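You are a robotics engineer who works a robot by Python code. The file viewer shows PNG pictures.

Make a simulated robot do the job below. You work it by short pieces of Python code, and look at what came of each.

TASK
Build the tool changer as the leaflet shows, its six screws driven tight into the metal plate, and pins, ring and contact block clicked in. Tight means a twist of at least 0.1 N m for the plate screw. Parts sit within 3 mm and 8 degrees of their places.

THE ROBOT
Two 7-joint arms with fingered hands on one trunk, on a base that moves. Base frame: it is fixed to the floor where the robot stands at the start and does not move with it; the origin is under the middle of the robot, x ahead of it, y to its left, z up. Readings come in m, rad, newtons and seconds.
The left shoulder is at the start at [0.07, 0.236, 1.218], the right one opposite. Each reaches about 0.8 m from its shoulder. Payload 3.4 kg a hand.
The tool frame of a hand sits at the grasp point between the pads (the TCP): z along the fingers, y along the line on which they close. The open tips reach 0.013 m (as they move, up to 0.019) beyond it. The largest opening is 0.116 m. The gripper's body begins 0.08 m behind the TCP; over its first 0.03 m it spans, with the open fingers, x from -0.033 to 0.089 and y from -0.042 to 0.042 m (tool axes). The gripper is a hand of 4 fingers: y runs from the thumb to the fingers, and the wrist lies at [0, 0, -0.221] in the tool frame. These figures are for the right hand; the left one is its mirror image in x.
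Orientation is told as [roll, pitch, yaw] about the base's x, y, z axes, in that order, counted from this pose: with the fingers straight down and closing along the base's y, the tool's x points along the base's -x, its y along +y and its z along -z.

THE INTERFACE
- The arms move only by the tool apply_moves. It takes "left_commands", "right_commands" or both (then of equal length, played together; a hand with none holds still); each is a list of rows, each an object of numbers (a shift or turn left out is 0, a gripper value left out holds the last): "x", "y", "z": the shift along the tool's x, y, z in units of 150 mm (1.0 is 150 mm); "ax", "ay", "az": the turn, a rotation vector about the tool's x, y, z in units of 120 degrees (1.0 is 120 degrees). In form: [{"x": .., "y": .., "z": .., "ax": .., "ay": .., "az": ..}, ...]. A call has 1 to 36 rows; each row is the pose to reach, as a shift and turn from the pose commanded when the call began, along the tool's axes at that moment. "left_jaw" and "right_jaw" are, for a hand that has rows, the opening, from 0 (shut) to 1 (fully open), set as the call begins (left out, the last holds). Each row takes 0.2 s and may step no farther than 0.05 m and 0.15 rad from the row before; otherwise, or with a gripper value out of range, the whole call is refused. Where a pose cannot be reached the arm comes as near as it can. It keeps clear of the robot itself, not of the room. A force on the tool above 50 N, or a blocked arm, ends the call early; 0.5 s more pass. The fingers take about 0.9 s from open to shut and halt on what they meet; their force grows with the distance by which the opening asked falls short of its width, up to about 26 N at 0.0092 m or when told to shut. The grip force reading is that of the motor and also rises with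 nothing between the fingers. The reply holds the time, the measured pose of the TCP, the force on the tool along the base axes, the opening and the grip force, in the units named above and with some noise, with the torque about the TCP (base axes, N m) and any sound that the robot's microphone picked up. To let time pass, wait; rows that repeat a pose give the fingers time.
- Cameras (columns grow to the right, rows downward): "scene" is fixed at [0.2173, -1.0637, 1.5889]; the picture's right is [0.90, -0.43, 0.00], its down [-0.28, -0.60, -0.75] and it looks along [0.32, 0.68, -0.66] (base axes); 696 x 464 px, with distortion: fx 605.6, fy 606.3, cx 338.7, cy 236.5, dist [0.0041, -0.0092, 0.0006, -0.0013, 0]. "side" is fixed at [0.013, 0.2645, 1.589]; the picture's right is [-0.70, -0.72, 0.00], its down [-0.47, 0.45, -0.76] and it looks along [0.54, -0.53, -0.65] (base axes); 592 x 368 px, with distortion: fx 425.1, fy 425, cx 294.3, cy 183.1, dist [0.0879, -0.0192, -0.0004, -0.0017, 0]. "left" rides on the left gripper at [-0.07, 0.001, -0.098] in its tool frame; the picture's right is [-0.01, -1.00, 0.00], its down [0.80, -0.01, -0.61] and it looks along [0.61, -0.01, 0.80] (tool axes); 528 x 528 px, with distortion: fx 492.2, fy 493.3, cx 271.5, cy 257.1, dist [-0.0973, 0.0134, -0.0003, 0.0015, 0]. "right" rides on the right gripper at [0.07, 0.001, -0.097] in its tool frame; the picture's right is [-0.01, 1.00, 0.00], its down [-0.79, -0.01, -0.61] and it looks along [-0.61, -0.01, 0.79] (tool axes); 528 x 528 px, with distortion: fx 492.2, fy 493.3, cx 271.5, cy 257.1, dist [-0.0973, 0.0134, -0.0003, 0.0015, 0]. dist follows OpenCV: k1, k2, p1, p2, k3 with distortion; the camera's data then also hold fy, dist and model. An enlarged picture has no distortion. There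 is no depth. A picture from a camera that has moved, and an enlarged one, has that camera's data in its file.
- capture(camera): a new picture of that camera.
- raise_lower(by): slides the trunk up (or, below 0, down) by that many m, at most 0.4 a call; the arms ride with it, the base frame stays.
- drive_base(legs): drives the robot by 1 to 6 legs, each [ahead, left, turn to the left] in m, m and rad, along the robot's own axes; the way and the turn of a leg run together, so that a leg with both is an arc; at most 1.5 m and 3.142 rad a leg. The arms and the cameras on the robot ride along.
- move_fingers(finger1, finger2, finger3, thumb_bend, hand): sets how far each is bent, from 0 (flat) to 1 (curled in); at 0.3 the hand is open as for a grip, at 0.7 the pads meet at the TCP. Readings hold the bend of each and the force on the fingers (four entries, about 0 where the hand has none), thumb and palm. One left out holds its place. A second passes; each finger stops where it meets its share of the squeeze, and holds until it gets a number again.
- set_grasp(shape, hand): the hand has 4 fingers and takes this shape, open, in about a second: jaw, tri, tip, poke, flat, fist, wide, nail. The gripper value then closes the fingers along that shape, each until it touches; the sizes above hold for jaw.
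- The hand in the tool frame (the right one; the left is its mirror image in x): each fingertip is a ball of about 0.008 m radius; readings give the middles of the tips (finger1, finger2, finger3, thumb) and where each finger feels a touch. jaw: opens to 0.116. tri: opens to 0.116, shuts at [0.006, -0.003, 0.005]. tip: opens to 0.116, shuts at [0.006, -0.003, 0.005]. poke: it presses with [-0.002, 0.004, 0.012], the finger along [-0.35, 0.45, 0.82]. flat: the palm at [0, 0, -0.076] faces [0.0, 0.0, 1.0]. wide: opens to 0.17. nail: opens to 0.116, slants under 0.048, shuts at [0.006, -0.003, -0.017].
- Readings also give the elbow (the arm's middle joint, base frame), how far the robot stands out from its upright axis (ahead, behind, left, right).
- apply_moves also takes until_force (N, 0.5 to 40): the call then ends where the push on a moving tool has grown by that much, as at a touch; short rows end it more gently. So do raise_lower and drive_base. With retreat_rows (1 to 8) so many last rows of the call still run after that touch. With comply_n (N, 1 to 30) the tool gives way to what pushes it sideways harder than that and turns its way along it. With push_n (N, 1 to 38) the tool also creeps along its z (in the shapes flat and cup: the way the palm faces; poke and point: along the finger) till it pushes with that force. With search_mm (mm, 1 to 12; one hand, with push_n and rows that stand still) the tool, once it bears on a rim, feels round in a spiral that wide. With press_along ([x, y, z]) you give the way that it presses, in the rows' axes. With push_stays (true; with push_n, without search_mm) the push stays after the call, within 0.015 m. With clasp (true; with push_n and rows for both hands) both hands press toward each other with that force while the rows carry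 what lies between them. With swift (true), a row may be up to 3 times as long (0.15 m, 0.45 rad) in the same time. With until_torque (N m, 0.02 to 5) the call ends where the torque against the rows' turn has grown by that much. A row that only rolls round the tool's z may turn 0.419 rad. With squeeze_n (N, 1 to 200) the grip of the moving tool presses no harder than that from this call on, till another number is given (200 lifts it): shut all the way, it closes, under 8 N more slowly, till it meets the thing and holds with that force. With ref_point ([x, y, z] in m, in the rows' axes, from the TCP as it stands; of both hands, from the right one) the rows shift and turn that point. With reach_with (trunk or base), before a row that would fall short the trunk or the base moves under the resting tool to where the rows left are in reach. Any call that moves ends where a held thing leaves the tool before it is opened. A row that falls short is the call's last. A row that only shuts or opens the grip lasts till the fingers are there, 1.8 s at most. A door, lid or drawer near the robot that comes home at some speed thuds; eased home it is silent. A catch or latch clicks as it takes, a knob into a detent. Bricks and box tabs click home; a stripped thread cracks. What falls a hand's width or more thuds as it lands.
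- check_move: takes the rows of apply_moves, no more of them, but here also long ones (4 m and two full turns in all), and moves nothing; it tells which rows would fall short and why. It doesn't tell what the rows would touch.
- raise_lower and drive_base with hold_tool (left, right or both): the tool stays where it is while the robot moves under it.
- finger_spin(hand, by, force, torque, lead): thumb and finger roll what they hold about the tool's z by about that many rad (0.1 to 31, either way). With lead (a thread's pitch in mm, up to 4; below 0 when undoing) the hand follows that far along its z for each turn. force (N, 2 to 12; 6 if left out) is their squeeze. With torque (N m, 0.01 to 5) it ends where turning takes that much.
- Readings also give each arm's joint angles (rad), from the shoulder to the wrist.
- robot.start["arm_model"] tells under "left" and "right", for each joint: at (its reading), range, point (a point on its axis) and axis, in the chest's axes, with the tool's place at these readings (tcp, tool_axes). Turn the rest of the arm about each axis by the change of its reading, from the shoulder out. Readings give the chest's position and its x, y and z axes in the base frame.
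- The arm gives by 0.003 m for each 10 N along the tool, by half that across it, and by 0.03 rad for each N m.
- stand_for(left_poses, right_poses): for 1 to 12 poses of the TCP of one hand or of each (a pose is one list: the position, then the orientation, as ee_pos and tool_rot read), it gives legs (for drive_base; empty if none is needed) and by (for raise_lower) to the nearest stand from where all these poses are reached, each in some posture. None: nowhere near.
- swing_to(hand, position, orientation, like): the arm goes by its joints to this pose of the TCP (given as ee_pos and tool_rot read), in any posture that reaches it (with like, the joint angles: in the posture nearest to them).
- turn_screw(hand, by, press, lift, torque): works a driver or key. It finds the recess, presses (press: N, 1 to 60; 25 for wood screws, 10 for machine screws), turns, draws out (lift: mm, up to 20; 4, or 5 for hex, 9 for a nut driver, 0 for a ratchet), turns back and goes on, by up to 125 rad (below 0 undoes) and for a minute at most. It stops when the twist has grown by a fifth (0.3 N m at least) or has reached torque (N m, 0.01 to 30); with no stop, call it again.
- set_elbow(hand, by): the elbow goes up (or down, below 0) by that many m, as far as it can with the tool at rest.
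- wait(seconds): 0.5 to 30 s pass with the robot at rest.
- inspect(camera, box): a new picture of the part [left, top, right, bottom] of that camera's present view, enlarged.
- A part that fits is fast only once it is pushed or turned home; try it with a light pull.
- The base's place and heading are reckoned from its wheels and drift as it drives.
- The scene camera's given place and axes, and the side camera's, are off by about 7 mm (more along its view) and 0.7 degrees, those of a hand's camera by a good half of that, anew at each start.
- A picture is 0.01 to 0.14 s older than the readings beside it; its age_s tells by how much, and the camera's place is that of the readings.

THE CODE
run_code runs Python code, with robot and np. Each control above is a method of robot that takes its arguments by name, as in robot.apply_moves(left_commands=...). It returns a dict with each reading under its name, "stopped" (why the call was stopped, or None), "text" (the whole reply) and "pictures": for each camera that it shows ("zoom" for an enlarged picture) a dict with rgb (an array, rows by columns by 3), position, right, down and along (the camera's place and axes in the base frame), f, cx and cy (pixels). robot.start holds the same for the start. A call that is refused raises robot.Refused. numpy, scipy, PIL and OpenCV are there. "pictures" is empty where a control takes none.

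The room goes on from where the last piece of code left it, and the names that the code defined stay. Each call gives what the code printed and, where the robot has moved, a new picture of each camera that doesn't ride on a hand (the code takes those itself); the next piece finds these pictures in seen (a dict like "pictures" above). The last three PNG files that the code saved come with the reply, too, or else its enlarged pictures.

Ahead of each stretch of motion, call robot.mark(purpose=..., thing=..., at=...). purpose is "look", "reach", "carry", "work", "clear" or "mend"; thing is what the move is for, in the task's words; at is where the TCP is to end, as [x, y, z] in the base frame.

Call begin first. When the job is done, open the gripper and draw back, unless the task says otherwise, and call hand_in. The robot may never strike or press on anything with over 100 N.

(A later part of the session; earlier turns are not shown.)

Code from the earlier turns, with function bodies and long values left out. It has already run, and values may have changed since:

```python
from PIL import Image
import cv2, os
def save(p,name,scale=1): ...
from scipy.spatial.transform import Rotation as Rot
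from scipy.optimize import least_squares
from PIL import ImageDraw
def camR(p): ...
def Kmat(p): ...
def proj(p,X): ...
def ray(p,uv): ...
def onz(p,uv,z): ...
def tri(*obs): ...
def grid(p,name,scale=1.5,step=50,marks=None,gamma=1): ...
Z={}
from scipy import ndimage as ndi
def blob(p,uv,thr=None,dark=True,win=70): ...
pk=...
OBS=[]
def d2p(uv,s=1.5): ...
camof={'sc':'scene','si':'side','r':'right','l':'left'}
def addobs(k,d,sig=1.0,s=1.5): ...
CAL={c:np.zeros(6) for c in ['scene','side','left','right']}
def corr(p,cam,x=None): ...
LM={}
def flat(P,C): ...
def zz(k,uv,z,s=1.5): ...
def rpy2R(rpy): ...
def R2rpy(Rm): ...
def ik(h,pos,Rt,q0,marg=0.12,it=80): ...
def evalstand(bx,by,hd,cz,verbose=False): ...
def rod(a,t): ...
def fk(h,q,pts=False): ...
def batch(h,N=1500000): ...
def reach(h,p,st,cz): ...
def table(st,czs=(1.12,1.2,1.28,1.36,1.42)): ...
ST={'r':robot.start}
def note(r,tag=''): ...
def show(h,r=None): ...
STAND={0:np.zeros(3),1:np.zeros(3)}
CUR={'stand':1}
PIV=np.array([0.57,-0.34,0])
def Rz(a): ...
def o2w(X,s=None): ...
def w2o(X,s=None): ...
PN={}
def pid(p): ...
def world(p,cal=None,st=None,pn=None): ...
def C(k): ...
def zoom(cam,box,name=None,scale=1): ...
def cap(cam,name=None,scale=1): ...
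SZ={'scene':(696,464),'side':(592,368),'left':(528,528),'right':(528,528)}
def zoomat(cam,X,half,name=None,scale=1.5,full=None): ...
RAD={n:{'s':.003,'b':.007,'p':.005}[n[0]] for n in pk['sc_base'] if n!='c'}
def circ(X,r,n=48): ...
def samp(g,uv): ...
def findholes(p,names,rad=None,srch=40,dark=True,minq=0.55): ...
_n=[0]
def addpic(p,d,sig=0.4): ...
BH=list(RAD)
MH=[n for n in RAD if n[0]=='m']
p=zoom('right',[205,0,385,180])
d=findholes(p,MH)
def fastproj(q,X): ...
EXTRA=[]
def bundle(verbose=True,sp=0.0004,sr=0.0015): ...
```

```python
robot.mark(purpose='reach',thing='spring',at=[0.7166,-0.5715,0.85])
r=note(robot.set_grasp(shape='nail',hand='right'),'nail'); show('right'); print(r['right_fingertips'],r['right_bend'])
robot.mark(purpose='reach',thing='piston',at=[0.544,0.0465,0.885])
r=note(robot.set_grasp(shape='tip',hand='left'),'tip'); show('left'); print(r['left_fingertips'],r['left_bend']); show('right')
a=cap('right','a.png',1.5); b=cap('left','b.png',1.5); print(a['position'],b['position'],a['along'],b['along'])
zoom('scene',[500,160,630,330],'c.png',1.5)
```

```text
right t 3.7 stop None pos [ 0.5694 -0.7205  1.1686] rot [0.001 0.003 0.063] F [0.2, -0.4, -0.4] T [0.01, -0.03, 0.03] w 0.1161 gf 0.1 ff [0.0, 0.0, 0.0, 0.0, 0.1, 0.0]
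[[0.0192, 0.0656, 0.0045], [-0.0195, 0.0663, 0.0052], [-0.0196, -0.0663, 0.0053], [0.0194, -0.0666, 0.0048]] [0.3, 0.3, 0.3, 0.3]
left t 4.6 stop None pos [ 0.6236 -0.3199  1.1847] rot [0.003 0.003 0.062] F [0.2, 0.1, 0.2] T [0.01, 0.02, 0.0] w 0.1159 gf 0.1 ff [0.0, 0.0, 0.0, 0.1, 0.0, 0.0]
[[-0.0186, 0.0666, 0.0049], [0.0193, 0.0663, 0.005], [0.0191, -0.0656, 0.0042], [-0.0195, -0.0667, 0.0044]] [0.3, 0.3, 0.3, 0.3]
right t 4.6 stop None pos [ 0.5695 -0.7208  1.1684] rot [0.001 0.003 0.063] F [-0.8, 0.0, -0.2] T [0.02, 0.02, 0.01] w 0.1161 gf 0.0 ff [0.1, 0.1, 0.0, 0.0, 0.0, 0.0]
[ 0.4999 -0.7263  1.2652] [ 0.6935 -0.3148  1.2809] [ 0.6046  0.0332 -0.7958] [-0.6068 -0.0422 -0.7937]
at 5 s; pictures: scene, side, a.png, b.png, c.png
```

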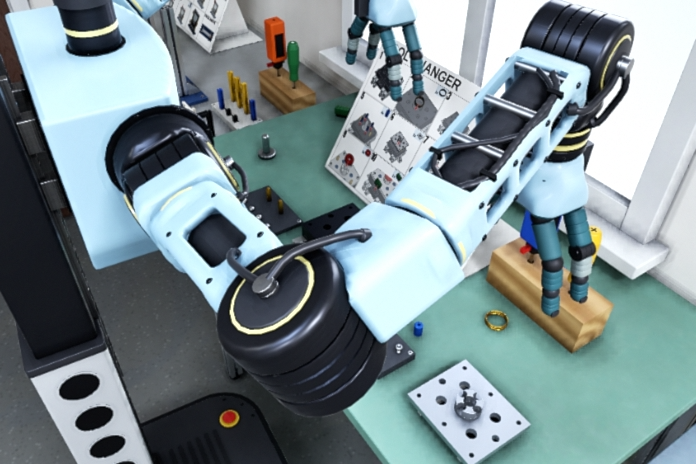

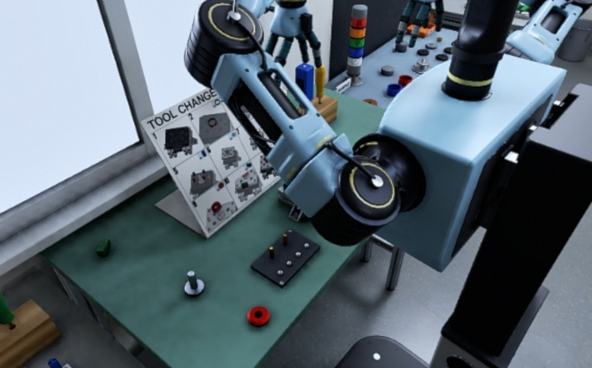

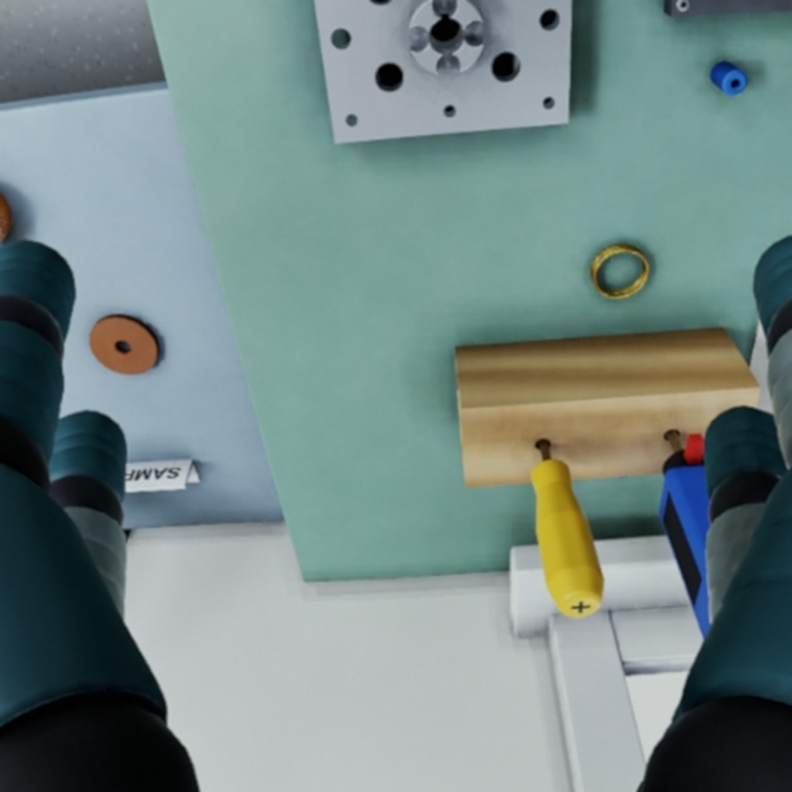

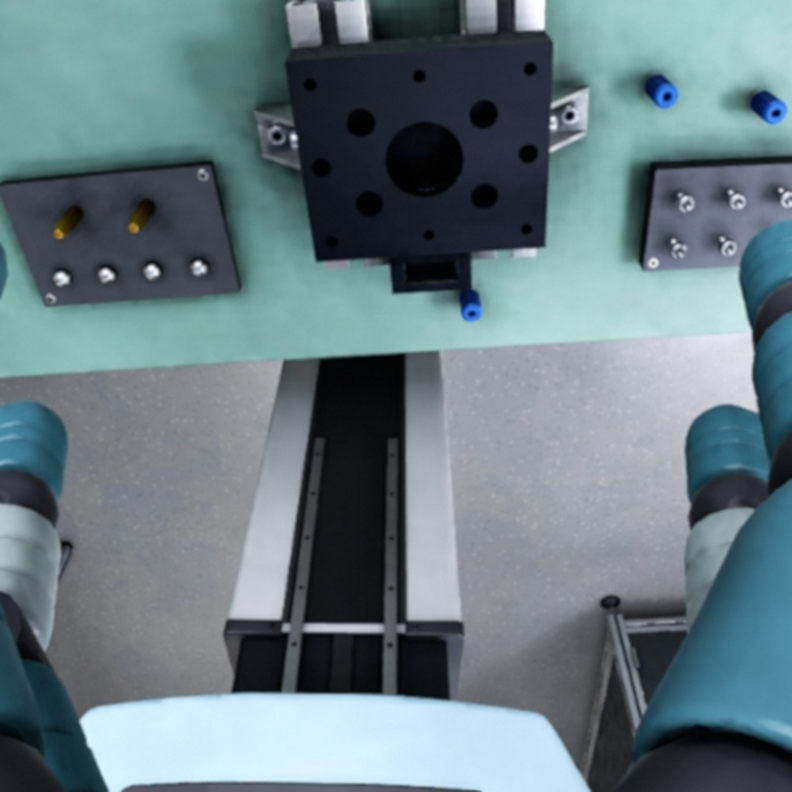

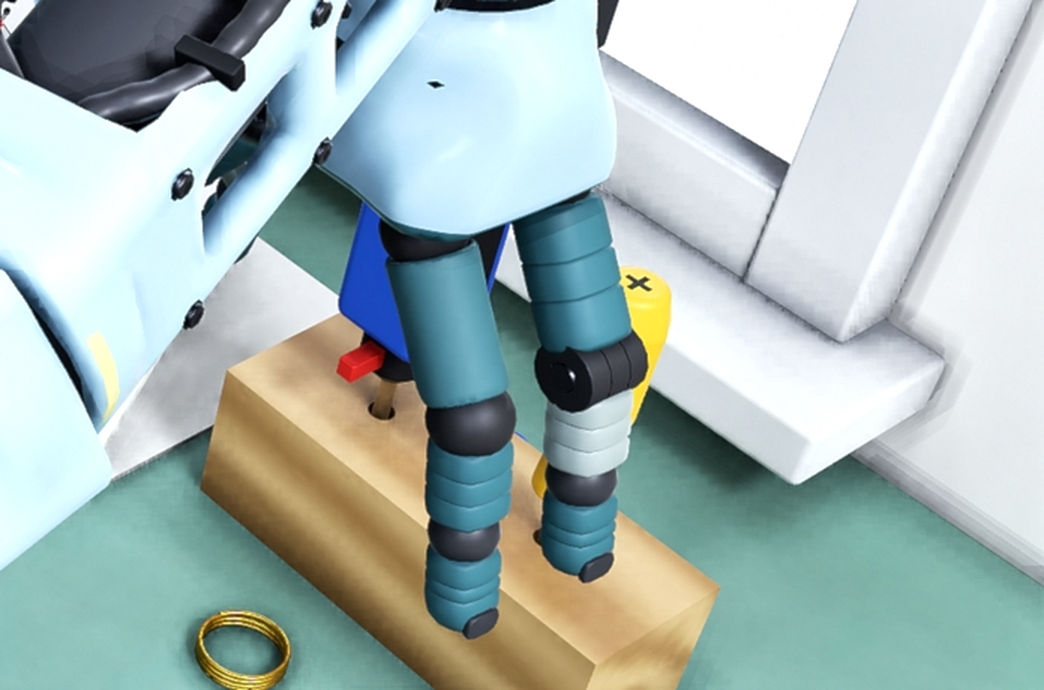

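```python
T0=np.array([0.436,-0.046,1.185])
q=C('si_tool')
def f(x):
    xo,w,zt,zb,xi=x
    P=np.array([[-xo,w,zt],[-xo,-w,zt],[-xo,w,zb],[-xo,-w,zb],[-xi,w,zt],[-xi,-w,zt]])+T0
    return (proj(q,P)-np.array([d2p(u) for u in [(122,298),(162,277),(122,407),(165,392),(70,267),(110,253)]])).ravel()
s=least_squares(f,[0.06,0.015,0.15,0.1,0.03]); print(s.x,s.fun)
# spring size
q=C('r_1b'); a=Z['r_1b']['rgb'].astype(int); m=(a[...,0]-a[...,2]>25)&(np.hypot(*(np.mgrid[:528,:528]-np.array([102,280])[:,None,None]))<60)
ys,xs=np.nonzero(m); hull=cv2.convexHull(np.c_[xs,ys].astype(np.float32)).reshape(-1,2)
def cylres(q,hull,X,r,h):
    P=np.concatenate([proj(q,circ(X+[0,0,s*h/2],r,90)) for s in(-1,1)]); t=np.linspace(0,2*np.pi,24,endpoint=False); D=np.c_[np.cos(t),np.sin(t)]
    return (P@D.T).max(0)-(hull@D.T).max(0)-0.5
s=least_squares(lambda x:cylres(q,hull,np.array([x[0],x[1],LM['spring'][2]]),x[2],x[3]),[*LM['spring'][:2],0.018,0.008],x_scale=1e-3); print('spring',s.x,np.abs(s.fun).max())
q=C('si_pis'); print('piston disc', [onz(q,d2p(u),0.8394+0.01) for u in [(251,345),(495,320)]], 'rod',[onz(q,d2p(u),0.888) for u in [(284,186),(384,172)]])
q=C('sc_tool'); print('driver top corners',[w2o(onz(q,d2p(u),1.064)) for u in [(458,52),(527,21),(593,63),(528,97)]])
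print('bar',w2o(tri((C('sc_tool'),d2p((418,296))),(C('si_tool'),d2p((398,286))))[0]))
zoom('side',[230,0,340,80],'a.png',1.5)
```

```text
[0.0429 0.0062 0.1224 0.0917 0.025 ] [-1.5299 -0.5539 -1.317   0.7055  2.8521  1.4854  0.0996 -1.6658 -0.0751  1.4849  0.0581 -1.4892]
spring [ 0.7245 -0.5762  0.0182  0.008 ] 0.9744076592456281
piston disc [array([0.5619, 0.0588, 0.8494]), array([0.5375, 0.0265, 0.8494])] rod [array([0.5564, 0.0485, 0.888 ]), array([0.5473, 0.0352, 0.888 ])]
driver top corners [array([ 0.7746, -0.5188,  1.064 ]), array([ 0.8144, -0.5134,  1.064 ]), array([ 0.8193, -0.5479,  1.064 ]), array([ 0.7804, -0.5548,  1.064 ])]
bar [ 0.7699 -0.5367  0.9466]
at 5 s; pictures: a.png
```

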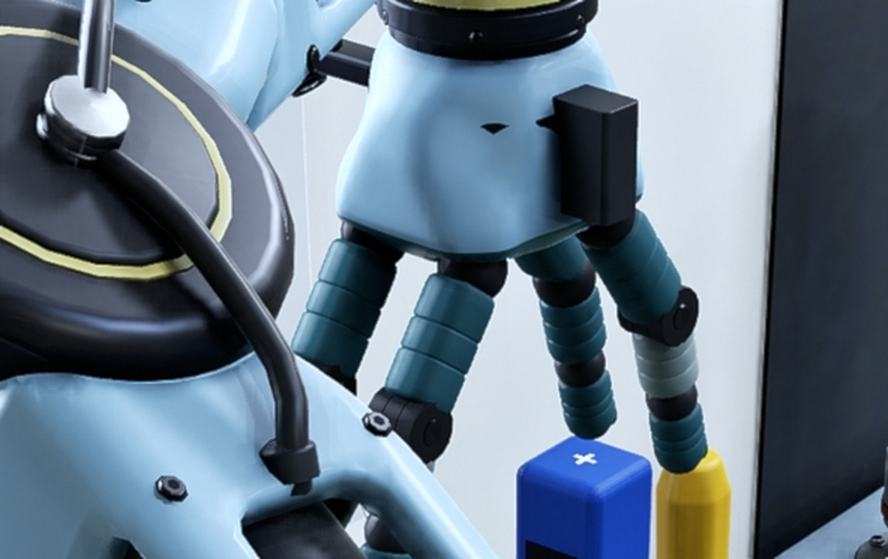

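```python
from scipy.spatial.transform import Slerp
CMD={}
def meas(h):
    r=ST['r']; return np.array(r[h+'_ee_pos'],float),rpy2R(r[h+'_tool_rot'])
def cur(h): return CMD.get(h) or meas(h)
def curve(P,rad=0.04):
    """polyline with rounded corners -> dense points and their waypoint parameter"""
    P=[np.array(p,float) for p in P]; pts=[P[0]]; par=[0.]
    def seg(a,b,ta,tb,n=30):
        for s in np.linspace(0,1,n)[1:]: pts.append(a+(b-a)*s); par.append(ta+(tb-ta)*s)
    last,tl=P[0],0.
    for i in range(1,len(P)-1):
        la=np.linalg.norm(P[i]-P[i-1]); lb=np.linalg.norm(P[i+1]-P[i]); rr=rad[i-1] if np.ndim(rad) else rad
        fa=min(0.5,rr/max(la,1e-9)); fb=min(0.5,rr/max(lb,1e-9))
        A=P[i]+(P[i-1]-P[i])*fa; B=P[i]+(P[i+1]-P[i])*fb
        seg(last,A,tl,i-fa)
        for s in np.linspace(0,1,20)[1:]:
            pts.append((1-s)**2*A+2*s*(1-s)*P[i]+s*s*B); par.append((1-s)**2*(i-fa)+2*s*(1-s)*i+s*s*(i+fb))
        last,tl=B,i+fb
    seg(last,P[-1],tl,len(P)-1)
    return np.array(pts),np.array(par)
def plan(h,wps,n=None,v=0.04,w=0.12,rad=0.04,start=None,ease=True,nmin=2):
    p0,Rc=start or cur(h); P=[p0]+[np.array(a[0],float) for a in wps]; Rs=[Rc]
    for a in wps: Rs.append(Rs[-1] if a[1] is None else (a[1] if np.ndim(a[1])==2 else rpy2R(a[1] if np.ndim(a[1]) else [0,0,a[1]])))
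    pts,par=curve(P,rad); sl=Slerp(np.arange(len(Rs)),Rot.from_matrix(np.array(Rs))); par=np.clip(par,0,len(Rs)-1); RR=sl(par)
    ds=np.maximum(np.linalg.norm(np.diff(pts,axis=0),axis=1)/v,(RR[1:]*RR[:-1].inv()).magnitude()/w)+1e-9
    S=np.r_[0,np.cumsum(ds)]; need=max(nmin,int(np.ceil(S[-1]+(2 if ease and S[-1]>1.5 else 0))))
    n=max(n or 0,need)
    wt=np.ones(n)
    if ease and n>=4:
        wt[0]=wt[-1]=0.35; 
        if n>=6: wt[1]=wt[-2]=0.75
    s=np.cumsum(wt)/wt.sum()*S[-1]
    return [(np.array([np.interp(x,S,pts[:,k]) for k in range(3)]),sl(np.interp(x,S,par)).as_matrix()) for x in s]
def torows(h,poses,start=None):
    p0,Rc=start or cur(h); rows=[]
    for p,Rm in poses:
        d=Rc.T@(p-p0)/0.15; a=Rot.from_matrix(Rc.T@Rm).as_rotvec()/np.radians(120)
        rows.append(dict(zip(['x','y','z','ax','ay','az'],[round(float(t),6) for t in (*d,*a)])))
    return rows
def build(W,hold=0,**pk_):
    n=max(len(plan(h,w,**pk_)) for h,w in W.items()); pk_.pop('n',None)
    PS={h:plan(h,w,n=n,**pk_) for h,w in W.items()}
    return {h:ps+[ps[-1]]*hold for h,ps in PS.items()}
PK=('n','v','w','rad','ease','nmin')
def chk(left=None,right=None,**kw):
    W={h:w for h,w in(('left',left),('right',right)) if w is not None}
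    PS=build(W,**{k:v for k,v in kw.items() if k in PK})
    r=robot.check_move(**{h+'_commands':torows(h,ps) for h,ps in PS.items()}); print(len(next(iter(PS.values()))),'rows:',r['text']); return r
def go(left=None,right=None,hold=0,quiet=False,**kw):
    W={h:w for h,w in(('left',left),('right',right)) if w is not None}
    PS=build(W,hold,**{k:v for k,v in kw.items() if k in PK}); kw={k:v for k,v in kw.items() if k not in PK}
    r=note(robot.apply_moves(**{h+'_commands':torows(h,ps) for h,ps in PS.items()},**kw),'go')
    for h,ps in PS.items():
        err=np.array(r[h+'_ee_pos'])-ps[-1][0]; er=Rot.from_matrix(rpy2R(r[h+'_tool_rot'])@ps[-1][1].T).as_rotvec()
        free=r['stopped'] is None and not any(k in kw for k in('push_n','comply_n','search_mm'))
        CMD[h]=ps[-1] if free and np.linalg.norm(err)<0.012 else None
        if not quiet: show(h); print('    err mm',np.round(err*1000,1),'mrad',np.round(er*1000,1),'q',r[h+'_joint angles'],'elb',r[h+'_elbow'],'chest z',r['chest position'][2])
    return r
WR=[([0.685,-0.578,0.99],[0,0,0.14])]; WL=[([0.57,-0.05,1.14],[0,0,0.6]),([0.55,0.055,0.99],[0,0,0.9])]
chk(left=WL,right=WR,rad=0.08)
```

```text
14 rows: every row is in reach
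left fingertips at the last pose, as now bent (base frame): [[0.51, 0.112, 0.985], [0.487, 0.082, 0.985], [0.59, 0.0, 0.985], [0.614, 0.03, 0.985]]
right fingertips at the last pose, as now bent (base frame): [[0.655, -0.515, 0.986], [0.693, -0.509, 0.986], [0.711, -0.64, 0.986], [0.673, -0.645, 0.986]]
at 5 s; pictures: scene, side
```

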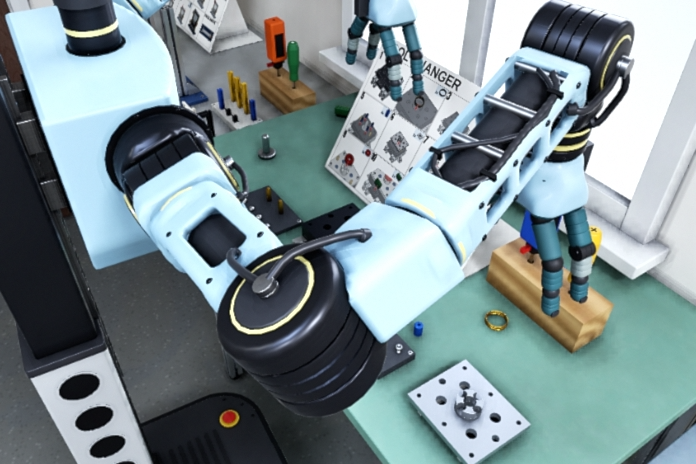

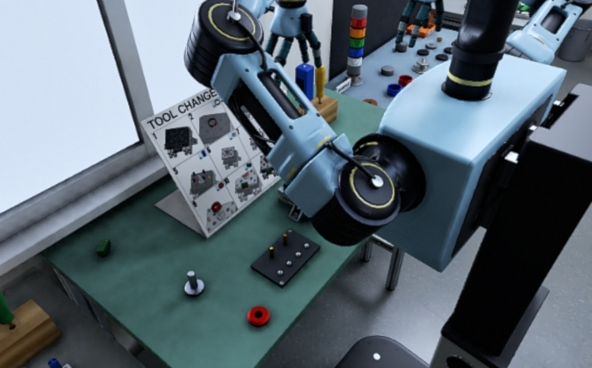

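```python
robot.mark(purpose='reach',thing='spring',at=[0.685,-0.578,0.99])
r=go(left=WL,right=WR,rad=0.08,left_jaw=0.3,right_jaw=0.41)
print(r['right_fingertips'],r['right_bend']); print(r['left_fingertips'],r['left_bend'])
Z['r_2']=cap('right'); Z['l_2']=cap('left'); grid(Z['r_2'],'a.png'); grid(Z['l_2'],'b.png')
print(Z['r_2']['position'],Z['l_2']['position'])
```

```text
left t 8.8 stop None pos [0.5492 0.0559 0.99  ] rot [-0.002  0.003  0.897] F [0.6, -0.2, 0.3] T [0.0, 0.01, 0.02] w 0.0359 gf 0.1 ff [0.0, 0.0, 0.1, 0.0, 0.0, 0.0]
    left joints allow a turn about the tool's z of: [2.967, -2.967] | right joints allow a turn about the tool's z of: [4.189, -1.92]
    err mm [-0.8  0.9  0. ] mrad [-3.6  0.3 -3. ] q [1.918, 1.45, -1.962, 2.147, -1.56, 1.506, -0.045] elb [0.2846, 0.2084, 1.2299] chest z 1.2209
right t 8.8 stop None pos [ 0.681  -0.5776  0.9909] rot [-0.002 -0.003  0.134] F [0.4, -0.5, 0.3] T [-0.02, -0.01, 0.04] w 0.0475 gf 0.2 ff [0.0, 0.0, 0.0, 0.0, 0.0, 0.0]
    left joints allow a turn about the tool's z of: [2.967, -2.967] | right joints allow a turn about the tool's z of: [4.189, -1.92]
    err mm [-4.   0.4  0.9] mrad [-1.6 -3.2 -6. ] q [-0.785, 2.314, 0.504, 1.765, 2.03, -1.098, -1.096] elb [0.4355, -0.7127, 1.343] chest z 1.2209
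[[0.0191, 0.0277, -0.0143], [-0.019, 0.0284, -0.0142], [-0.0186, -0.0279, -0.0156], [0.0191, -0.0292, -0.0141]] [0.58, 0.58, 0.58, 0.48]
[[-0.0191, 0.0242, 0.0033], [0.0192, 0.0247, 0.0032], [0.0185, -0.0252, 0.005], [-0.0187, -0.0252, 0.0044]] [0.58, 0.58, 0.58, 0.57]
[ 0.6145 -0.5848  1.0896] [0.591  0.1116 1.0863]
at 9 s; pictures: scene, side, a.png, b.png
```

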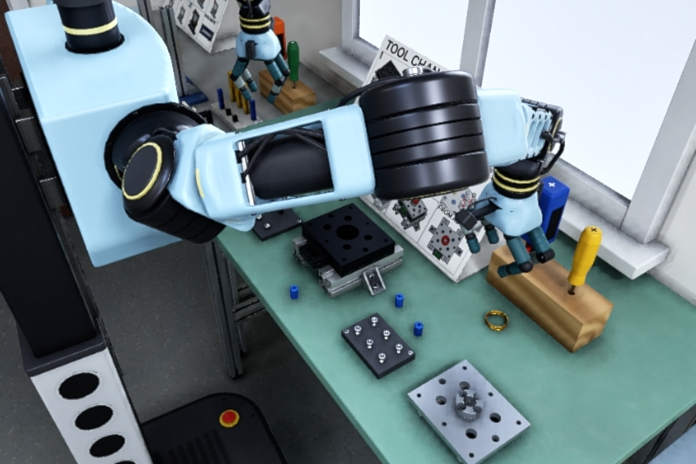

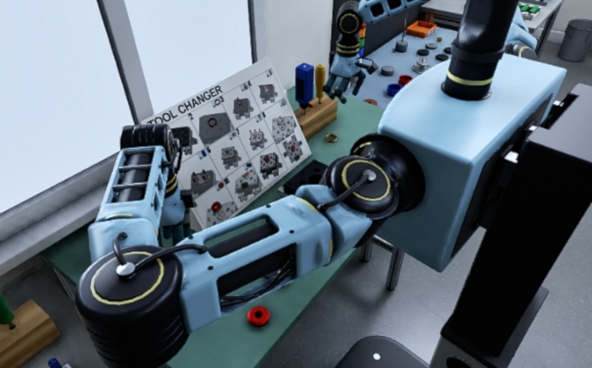

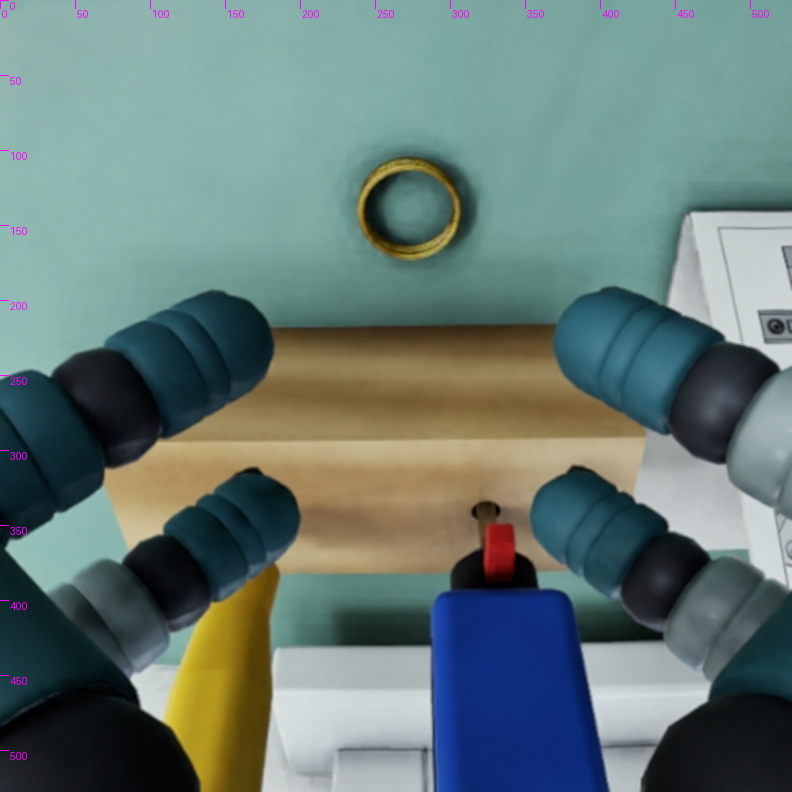

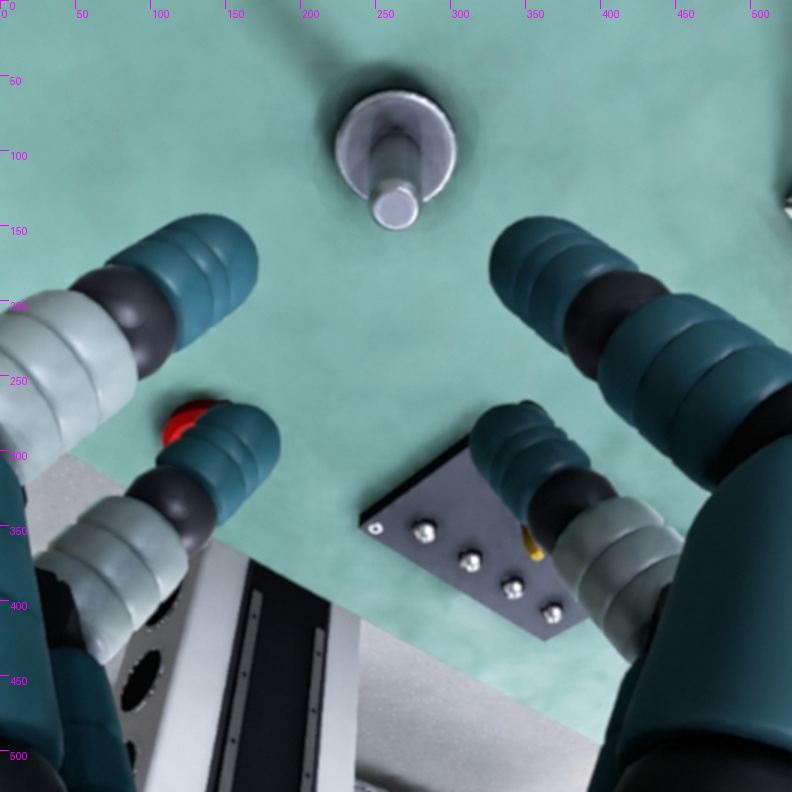

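```python
CAMOFF={'right':np.array([0.07,0.001,-0.097]),'left':np.array([-0.07,0.001,-0.098])}
rec=[]
for i in range(4):
    r=note(robot.wait(seconds=0.5),'wait'); a=cap('right'); b=cap('left'); rec.append((r,a,b))
    print('R',np.array(r['right_ee_pos']),np.array(r['right_tool_rot']),a['position'],a['along'],a['right'],'| L',np.array(r['left_ee_pos']),b['position'],b['along'])
```

```text
R [ 0.6827 -0.5777  0.9916] [-0.004 -0.003  0.134] [ 0.6138 -0.5863  1.0884] [ 0.6038  0.0732 -0.7937] [-0.1234  0.9923 -0.0024] | L [0.5494 0.0559 0.9899] [0.5911 0.1116 1.0862] [-0.3746 -0.479  -0.7938]
R [ 0.6828 -0.5777  0.9915] [-0.004 -0.003  0.134] [ 0.6138 -0.5863  1.0884] [ 0.6038  0.0731 -0.7938] [-0.1234  0.9923 -0.0025] | L [0.5494 0.0559 0.9899] [0.5912 0.1117 1.0862] [-0.3746 -0.4791 -0.7938]
R [ 0.6828 -0.5777  0.9916] [-0.004 -0.003  0.134] [ 0.6138 -0.5863  1.0884] [ 0.6038  0.0731 -0.7938] [-0.1234  0.9923 -0.0024] | L [0.5494 0.0559 0.9899] [0.5912 0.1117 1.0862] [-0.3745 -0.4791 -0.7938]
R [ 0.6828 -0.5777  0.9916] [-0.004 -0.003  0.134] [ 0.6138 -0.5863  1.0884] [ 0.6038  0.0731 -0.7938] [-0.1234  0.9923 -0.0024] | L [0.5494 0.0559 0.9899] [0.5912 0.1117 1.0862] [-0.3746 -0.4792 -0.7938]
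at 11 s; pictures: scene, side
```

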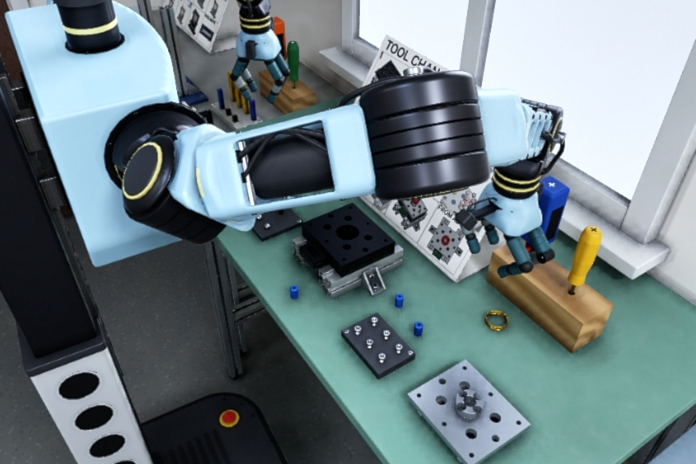

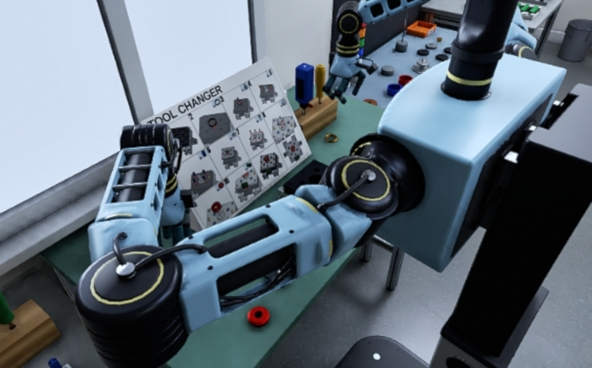

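```python
def tool_from(r,h): return np.array(r[h+'_ee_pos'],float),rpy2R(r[h+'_tool_rot'])
CT={}
for h,i in (('right',1),('left',2)):
    T,Rt=tool_from(rec[-1][0],h); p=rec[-1][i]; CT[h]=(Rt.T@(p['position']-T),camR(p)@Rt); print(h,CT[h])
Z['r_2']=cap('right'); Z['l_2']=cap('left')
Z['r_2b']=zoom('right',[200,60,480,360]); grid(Z['r_2b'],'a.png')
Z['l_2b']=zoom('left',[205,45,325,165]); grid(Z['l_2b'],'b.png')
Z['l_2c']=zoom('left',[230,280,400,450]); grid(Z['l_2c'],'c.png')
```

```text
right (array([ 0.0692,  0.0003, -0.097 ]), array([[-0.0103,  0.9999, -0.0015],
       [-0.7956, -0.0091, -0.6058],
       [-0.6057, -0.005 ,  0.7956]]))
left (array([-0.0694,  0.002 , -0.0965]), array([[-0.0089, -1.    ,  0.001 ],
       [ 0.7956, -0.0077, -0.6058],
       [ 0.6058, -0.0046,  0.7956]]))
at 11 s; pictures: a.png, b.png, c.png
```

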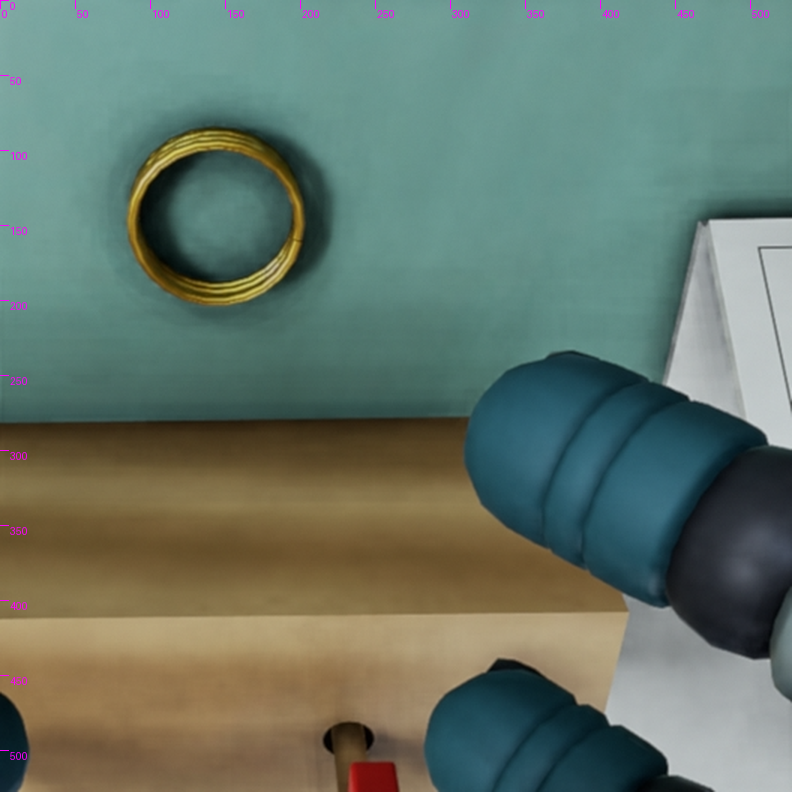

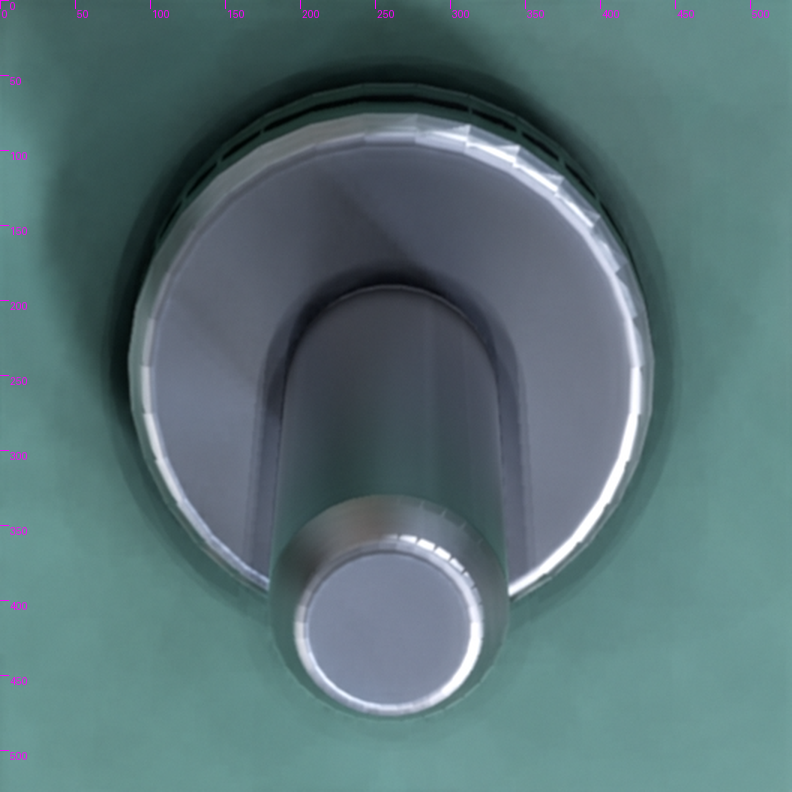

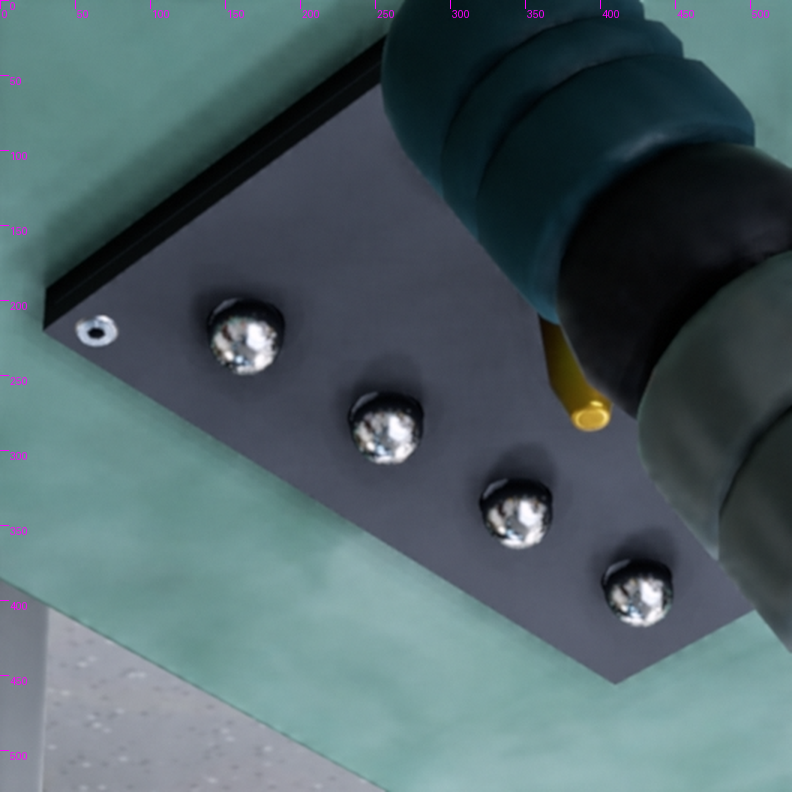

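```python
addobs('r_2b',dict(spring=(216,216),wFLt=(628,611),eHole=(348,738)),sig=0.7)
addobs('l_2b',dict(pisTop=(389,630)),sig=1)
addobs('l_2c',dict(ball1=(246,337),ball2=(386,428),ball3=(516,513),ball4=(638,593),qFL=(96,332),qcFL=(44,328),qcFR=(615,684),pin2=(591,416)))
bundle()
def toolcam(p,cal=None):
    """the picture's camera in the tool frame"""
    h=p['cam']; q=dict(p); q['position']=CT[h][0]; q['right'],q['down'],q['along']=CT[h][1]
    return corr(q,h,cal)
def sph(q,X,r,n=48):
    v=np.array(X)-q['position']; d=np.linalg.norm(v); v/=d; a=np.cross(v,q['down']); a/=np.linalg.norm(a); b=np.cross(v,a)
    t=np.linspace(0,2*np.pi,n,endpoint=False); c=np.array(X)-v*r*r/d; rr=r*np.sqrt(1-r*r/d/d)
    return proj(q,c+rr*(np.outer(np.cos(t),a)+np.outer(np.sin(t),b)))
def overlay(p,name,ptsl,scale=1.5,gamma=0.7):
    a=(255*(p['rgb']/255.)**gamma).astype(np.uint8); im=Image.fromarray(a); im=im.resize((int(im.width*scale),int(im.height*scale)),Image.LANCZOS); d=ImageDraw.Draw(im)
    cols=[(255,0,0),(255,255,0),(0,255,255),(255,0,255),(255,128,0),(0,255,0)]
    for i,pts in enumerate(ptsl):
        for u,v in np.atleast_2d(pts):
            X=(u+.5)*scale-.5;Y=(v+.5)*scale-.5; d.rectangle([X-.5,Y-.5,X+.5,Y+.5],fill=cols[i%6])
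    im.save(name)
Z['r_2f']=zoom('right',[110,130,450,470]); Z['l_2f']=zoom('left',[90,90,430,430]); TIP2={h:np.array(ST['r'][h+'_fingertips']) for h in('left','right')}
for k,n in(('r_2f','a.png'),('l_2f','b.png')):
    p=Z[k]; q=toolcam(p); overlay(p,n,[np.concatenate([sph(q,t,0.008) for t in TIP2[p['cam']]])])
```

```text
scene [-2.4394 -5.3108 -2.7911 -7.6584  6.174   5.063 ] sd [2.3 2.  2.6 1.4 1.7 1.7]
side [-1.5363 -1.5555 -3.8086 -4.425   3.1866 -0.4032] sd [1.8 1.9 1.9 1.3 1.9 1.7]
left [ 4.6031 -3.1836 -0.4232  3.0454 -7.0514  1.5905] sd [1.2 1.5 1.7 1.9 1.8 2. ]
right [ 0.0788 -3.675  -8.098   1.3558 -0.9554  3.2319] sd [1.4 1.4 1.7 1.8 1.9 1.9]
stand {1: array([ 0.0073, -0.0039,  0.0005])} centre(odom) [ 0.5579 -0.3392  0.9074]
pose noise rms [0.1927 0.0452 0.0489 0.4675 1.0513 0.5126]
bad [('l_2c', 'pin2', array([136.2,  95.7]))]
at 11 s; pictures: a.png, b.png
```

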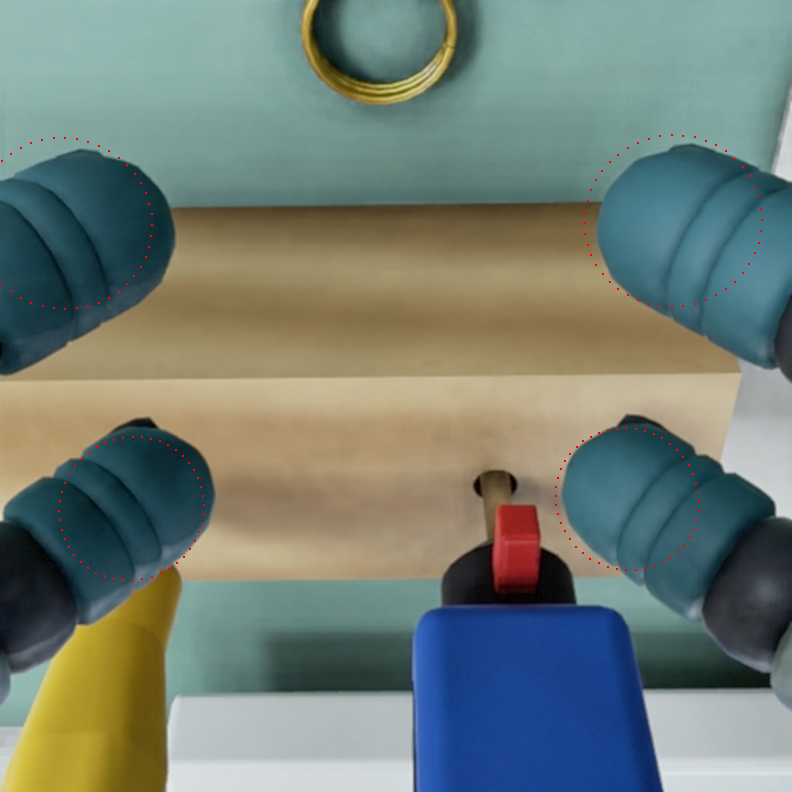

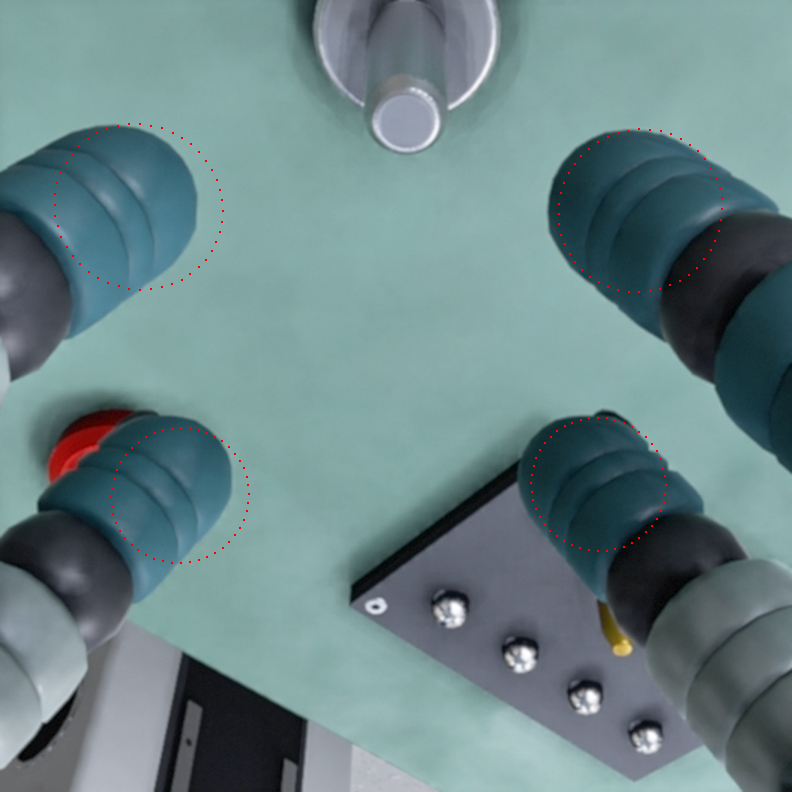

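```python
OBS[:]=[(c,k,'pin1' if (k,n)==('l_2c','pin2') else n,uv,s) for c,k,n,uv,s in OBS]
for h in CT: CT[h]=(CAMOFF[h].copy(),Rot.from_matrix(CT[h][1]).as_matrix())
TIPOBS=[('r_2f',[0.019,0,-0.0145],d2p((386.5,229)),[2.5,4]),('r_2f',[-0.019,0,-0.0145],d2p((388.5,493)),[2.5,4]),
        ('l_2f',[-0.019,0,0.004],d2p((373,207)),[2.5,4]),('l_2f',[0.019,0,0.004],d2p((374.5,484)),[2.5,4])]
def tipres(P,Cd):
    return np.concatenate([(fastproj(toolcam(Z[k],Cd[Z[k]['cam']]),np.array([X]))[0]-uv)/np.array(s) for k,X,uv,s in TIPOBS])
EXTRA[:]=[tipres]
bundle(); print(tipres(None,CAL))
def tcpcam(p):
    """TCP pose (odometry frame) from a hand picture's pose"""
    o,Rc=CT[p['cam']]; Rt=camR(p).T@Rc; return np.array(p['position'])-Rt@o,Rt
for k in('r_2','l_2'): T,Rt=tcpcam(Z[k]); print(k,T,R2rpy(Rt),PN[pid(Z[k])]*1000)
for n in ['spring','pisTop','tbFL','eTop']: print(n,w2o(LM[n]))
def odo(p):
    """corrected camera of a picture in the present odometry frame"""
    q=world(p); M=Rz(STAND[CUR['stand']][2]).T; q=dict(q); q['position']=w2o(q['position'])
    for a in('right','down','along'): q[a]=M@q[a]
    return q
q=odo(Z['l_2b']); zt=w2o(LM['tbFL'])[2]
print('disc dia',np.linalg.norm(onz(q,d2p((129,365)),zt+0.009)-onz(q,d2p((654,375)),zt+0.009)),'rod',np.linalg.norm(onz(q,d2p((271,605)),zt+0.05)-onz(q,d2p((509,610)),zt+0.05)))
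```

```text
scene [-1.8729 -5.0711 -6.0755 -7.4922  5.5186  4.878 ] sd [1.8 1.4 1.5 1.4 1.6 1.6]
side [-1.5561 -2.5546 -5.0413 -4.7928  2.6497 -0.7471] sd [1.6 1.5 1.4 1.3 1.8 1.6]
left [ 5.2639 -2.9911 -1.7624  2.7571 -7.0321  0.7161] sd [0.4 0.5 0.9 1.8 1.7 1.7]
right [-1.5478 -2.9784 -9.1054  1.6536 -0.5706  2.8198] sd [0.3 0.5 1.  1.8 1.8 1.7]
stand {1: array([ 0.0075, -0.0046,  0.0006])} centre(odom) [ 0.5584 -0.3401  0.9079]
pose noise rms [0.1962 0.049  0.0256 0.5598 1.067  0.4706]
bad []
[-0.0649 -0.6498 -0.378   0.8885 -0.4628 -0.0345  0.3925  0.0252]
r_2 [ 0.6836 -0.5783  0.9916] [-0.004 -0.003  0.134] [ 0.2302 -0.0164 -0.0459 -0.0516 -0.8756  0.0903]
l_2 [0.5483 0.056  0.9884] [-0.002  0.003  0.897] [ 0.0998 -0.0871  0.0063 -0.6689 -0.5667  0.4963]
spring [ 0.716  -0.5747  0.8444]
pisTop [0.5428 0.0439 0.8924]
tbFL [ 0.4745 -0.4944  0.8402]
eTop [ 0.7976 -0.5359  1.0664]
disc dia 0.03988283309035067 rod 0.015675787802998577
at 11 s; pictures: none, as the robot has not moved
```

```python
p=zoom('scene',[430,70,610,290]); q=odo(p); T=np.array([0.6836,-0.5783,0.9916])
overlay(p,'a.png',[proj(q,circ(T+[0,0,0.221],0.064,90)),proj(q,circ(T+[0,0,0.14],0.064,90))],gamma=0.8)
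p=zoom('side',[300,0,420,110]); q=odo(p)
overlay(p,'b.png',[proj(q,circ(T+[0,0,0.221],0.064,90)),proj(q,circ(T+[0,0,0.14],0.064,90))],gamma=0.8)
```

```text
at 11 s; pictures: a.png, b.png
```

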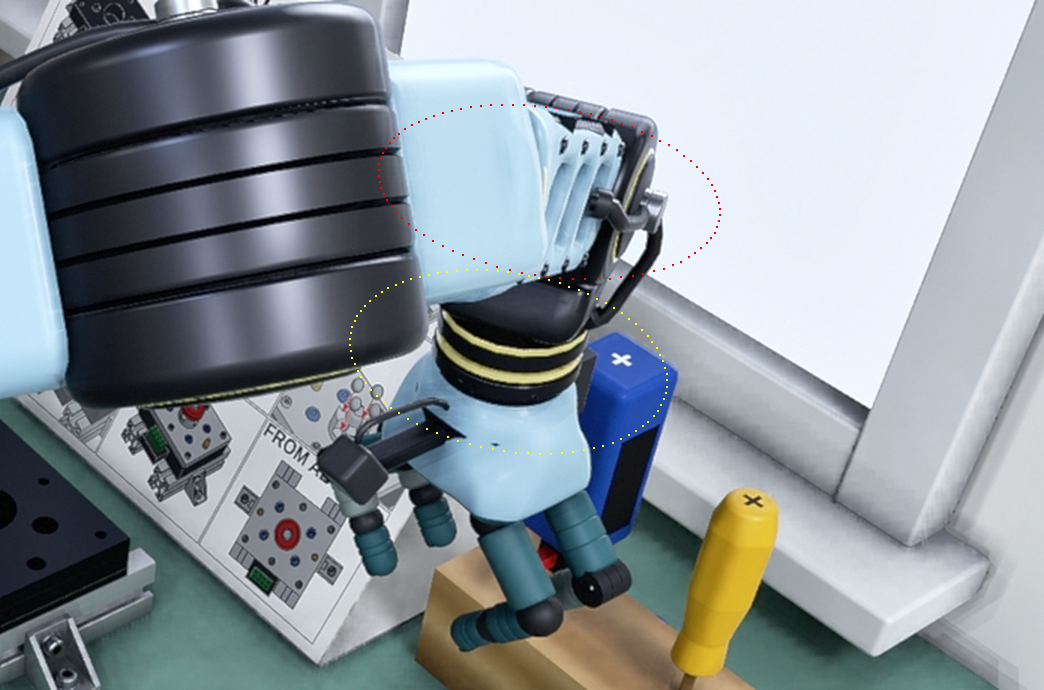

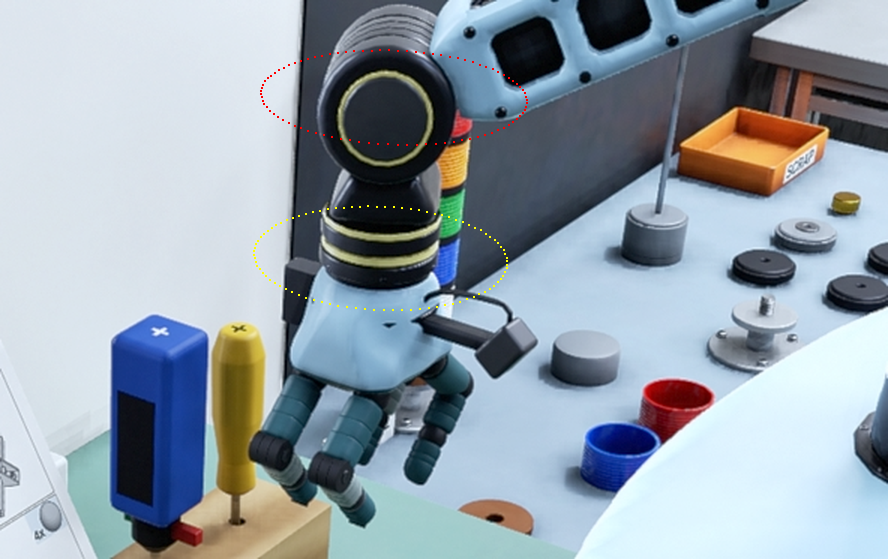

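```python
def sync(h,wait=True):
    if wait: note(robot.wait(seconds=0.5),'wait')
    p=cap(h); CMD[h]=tcpcam(p); T,Rt=CMD[h]
    print(h,'TCPcam',T,R2rpy(Rt),'reading',np.array(ST['r'][h+'_ee_pos']),'F',ST['r'][h+'_force']); return p
sync('right',False); sync('left',False)
sp=w2o(LM['spring'])
robot.mark(purpose='reach',thing='spring',at=[sp[0],sp[1],0.836])
r=go(right=[([sp[0],sp[1],0.91],[0,0,0.14]),([sp[0],sp[1],0.846],None)],rad=0.04,v=0.035)
Z['r_3']=sync('right'); grid(Z['r_3'],'a.png')
zoom('scene',[440,240,560,350],'b.png',1.5)
```

```text
right TCPcam [ 0.6836 -0.5783  0.9916] [-0.004 -0.003  0.134] reading [ 0.6828 -0.5777  0.9916] F [-0.8, -0.3, 0.0]
left TCPcam [0.5483 0.056  0.9884] [-0.002  0.003  0.897] reading [0.5494 0.0559 0.9899] F [-1.0, 0.1, 0.2]
right t 12.6 stop None pos [ 0.7157 -0.5732  0.8617] rot [ 0.005 -0.002  0.144] F [-0.5, 1.1, -0.2] T [-0.06, 0.03, 0.0] w 0.0475 gf 0.1 ff [0.0, 0.0, 0.0, 0.1, 0.0, 0.0]
    right hand out of reach, approached as far as the arm can: row 6 (row 6: joint 1, 2 at its end (1 is at the shoulder); short by 0.007 m and 0.0 rad) | right joints allow a turn about the tool's z of: [4.189, -1.745]
    err mm [-0.3  1.5 15.7] mrad [ 5.2 -1.3  4. ] q [-1.155, 2.55, 0.426, 1.487, 2.171, -0.775, -1.225] elb [0.5011, -0.6626, 1.2854] chest z 1.2184
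right TCPcam [ 0.716  -0.5737  0.8628] [ 0.0018 -0.0041  0.1459] reading [ 0.7158 -0.573   0.8617] F [0.5, 1.0, -0.1]
at 13 s; pictures: scene, side, a.png, b.png
```

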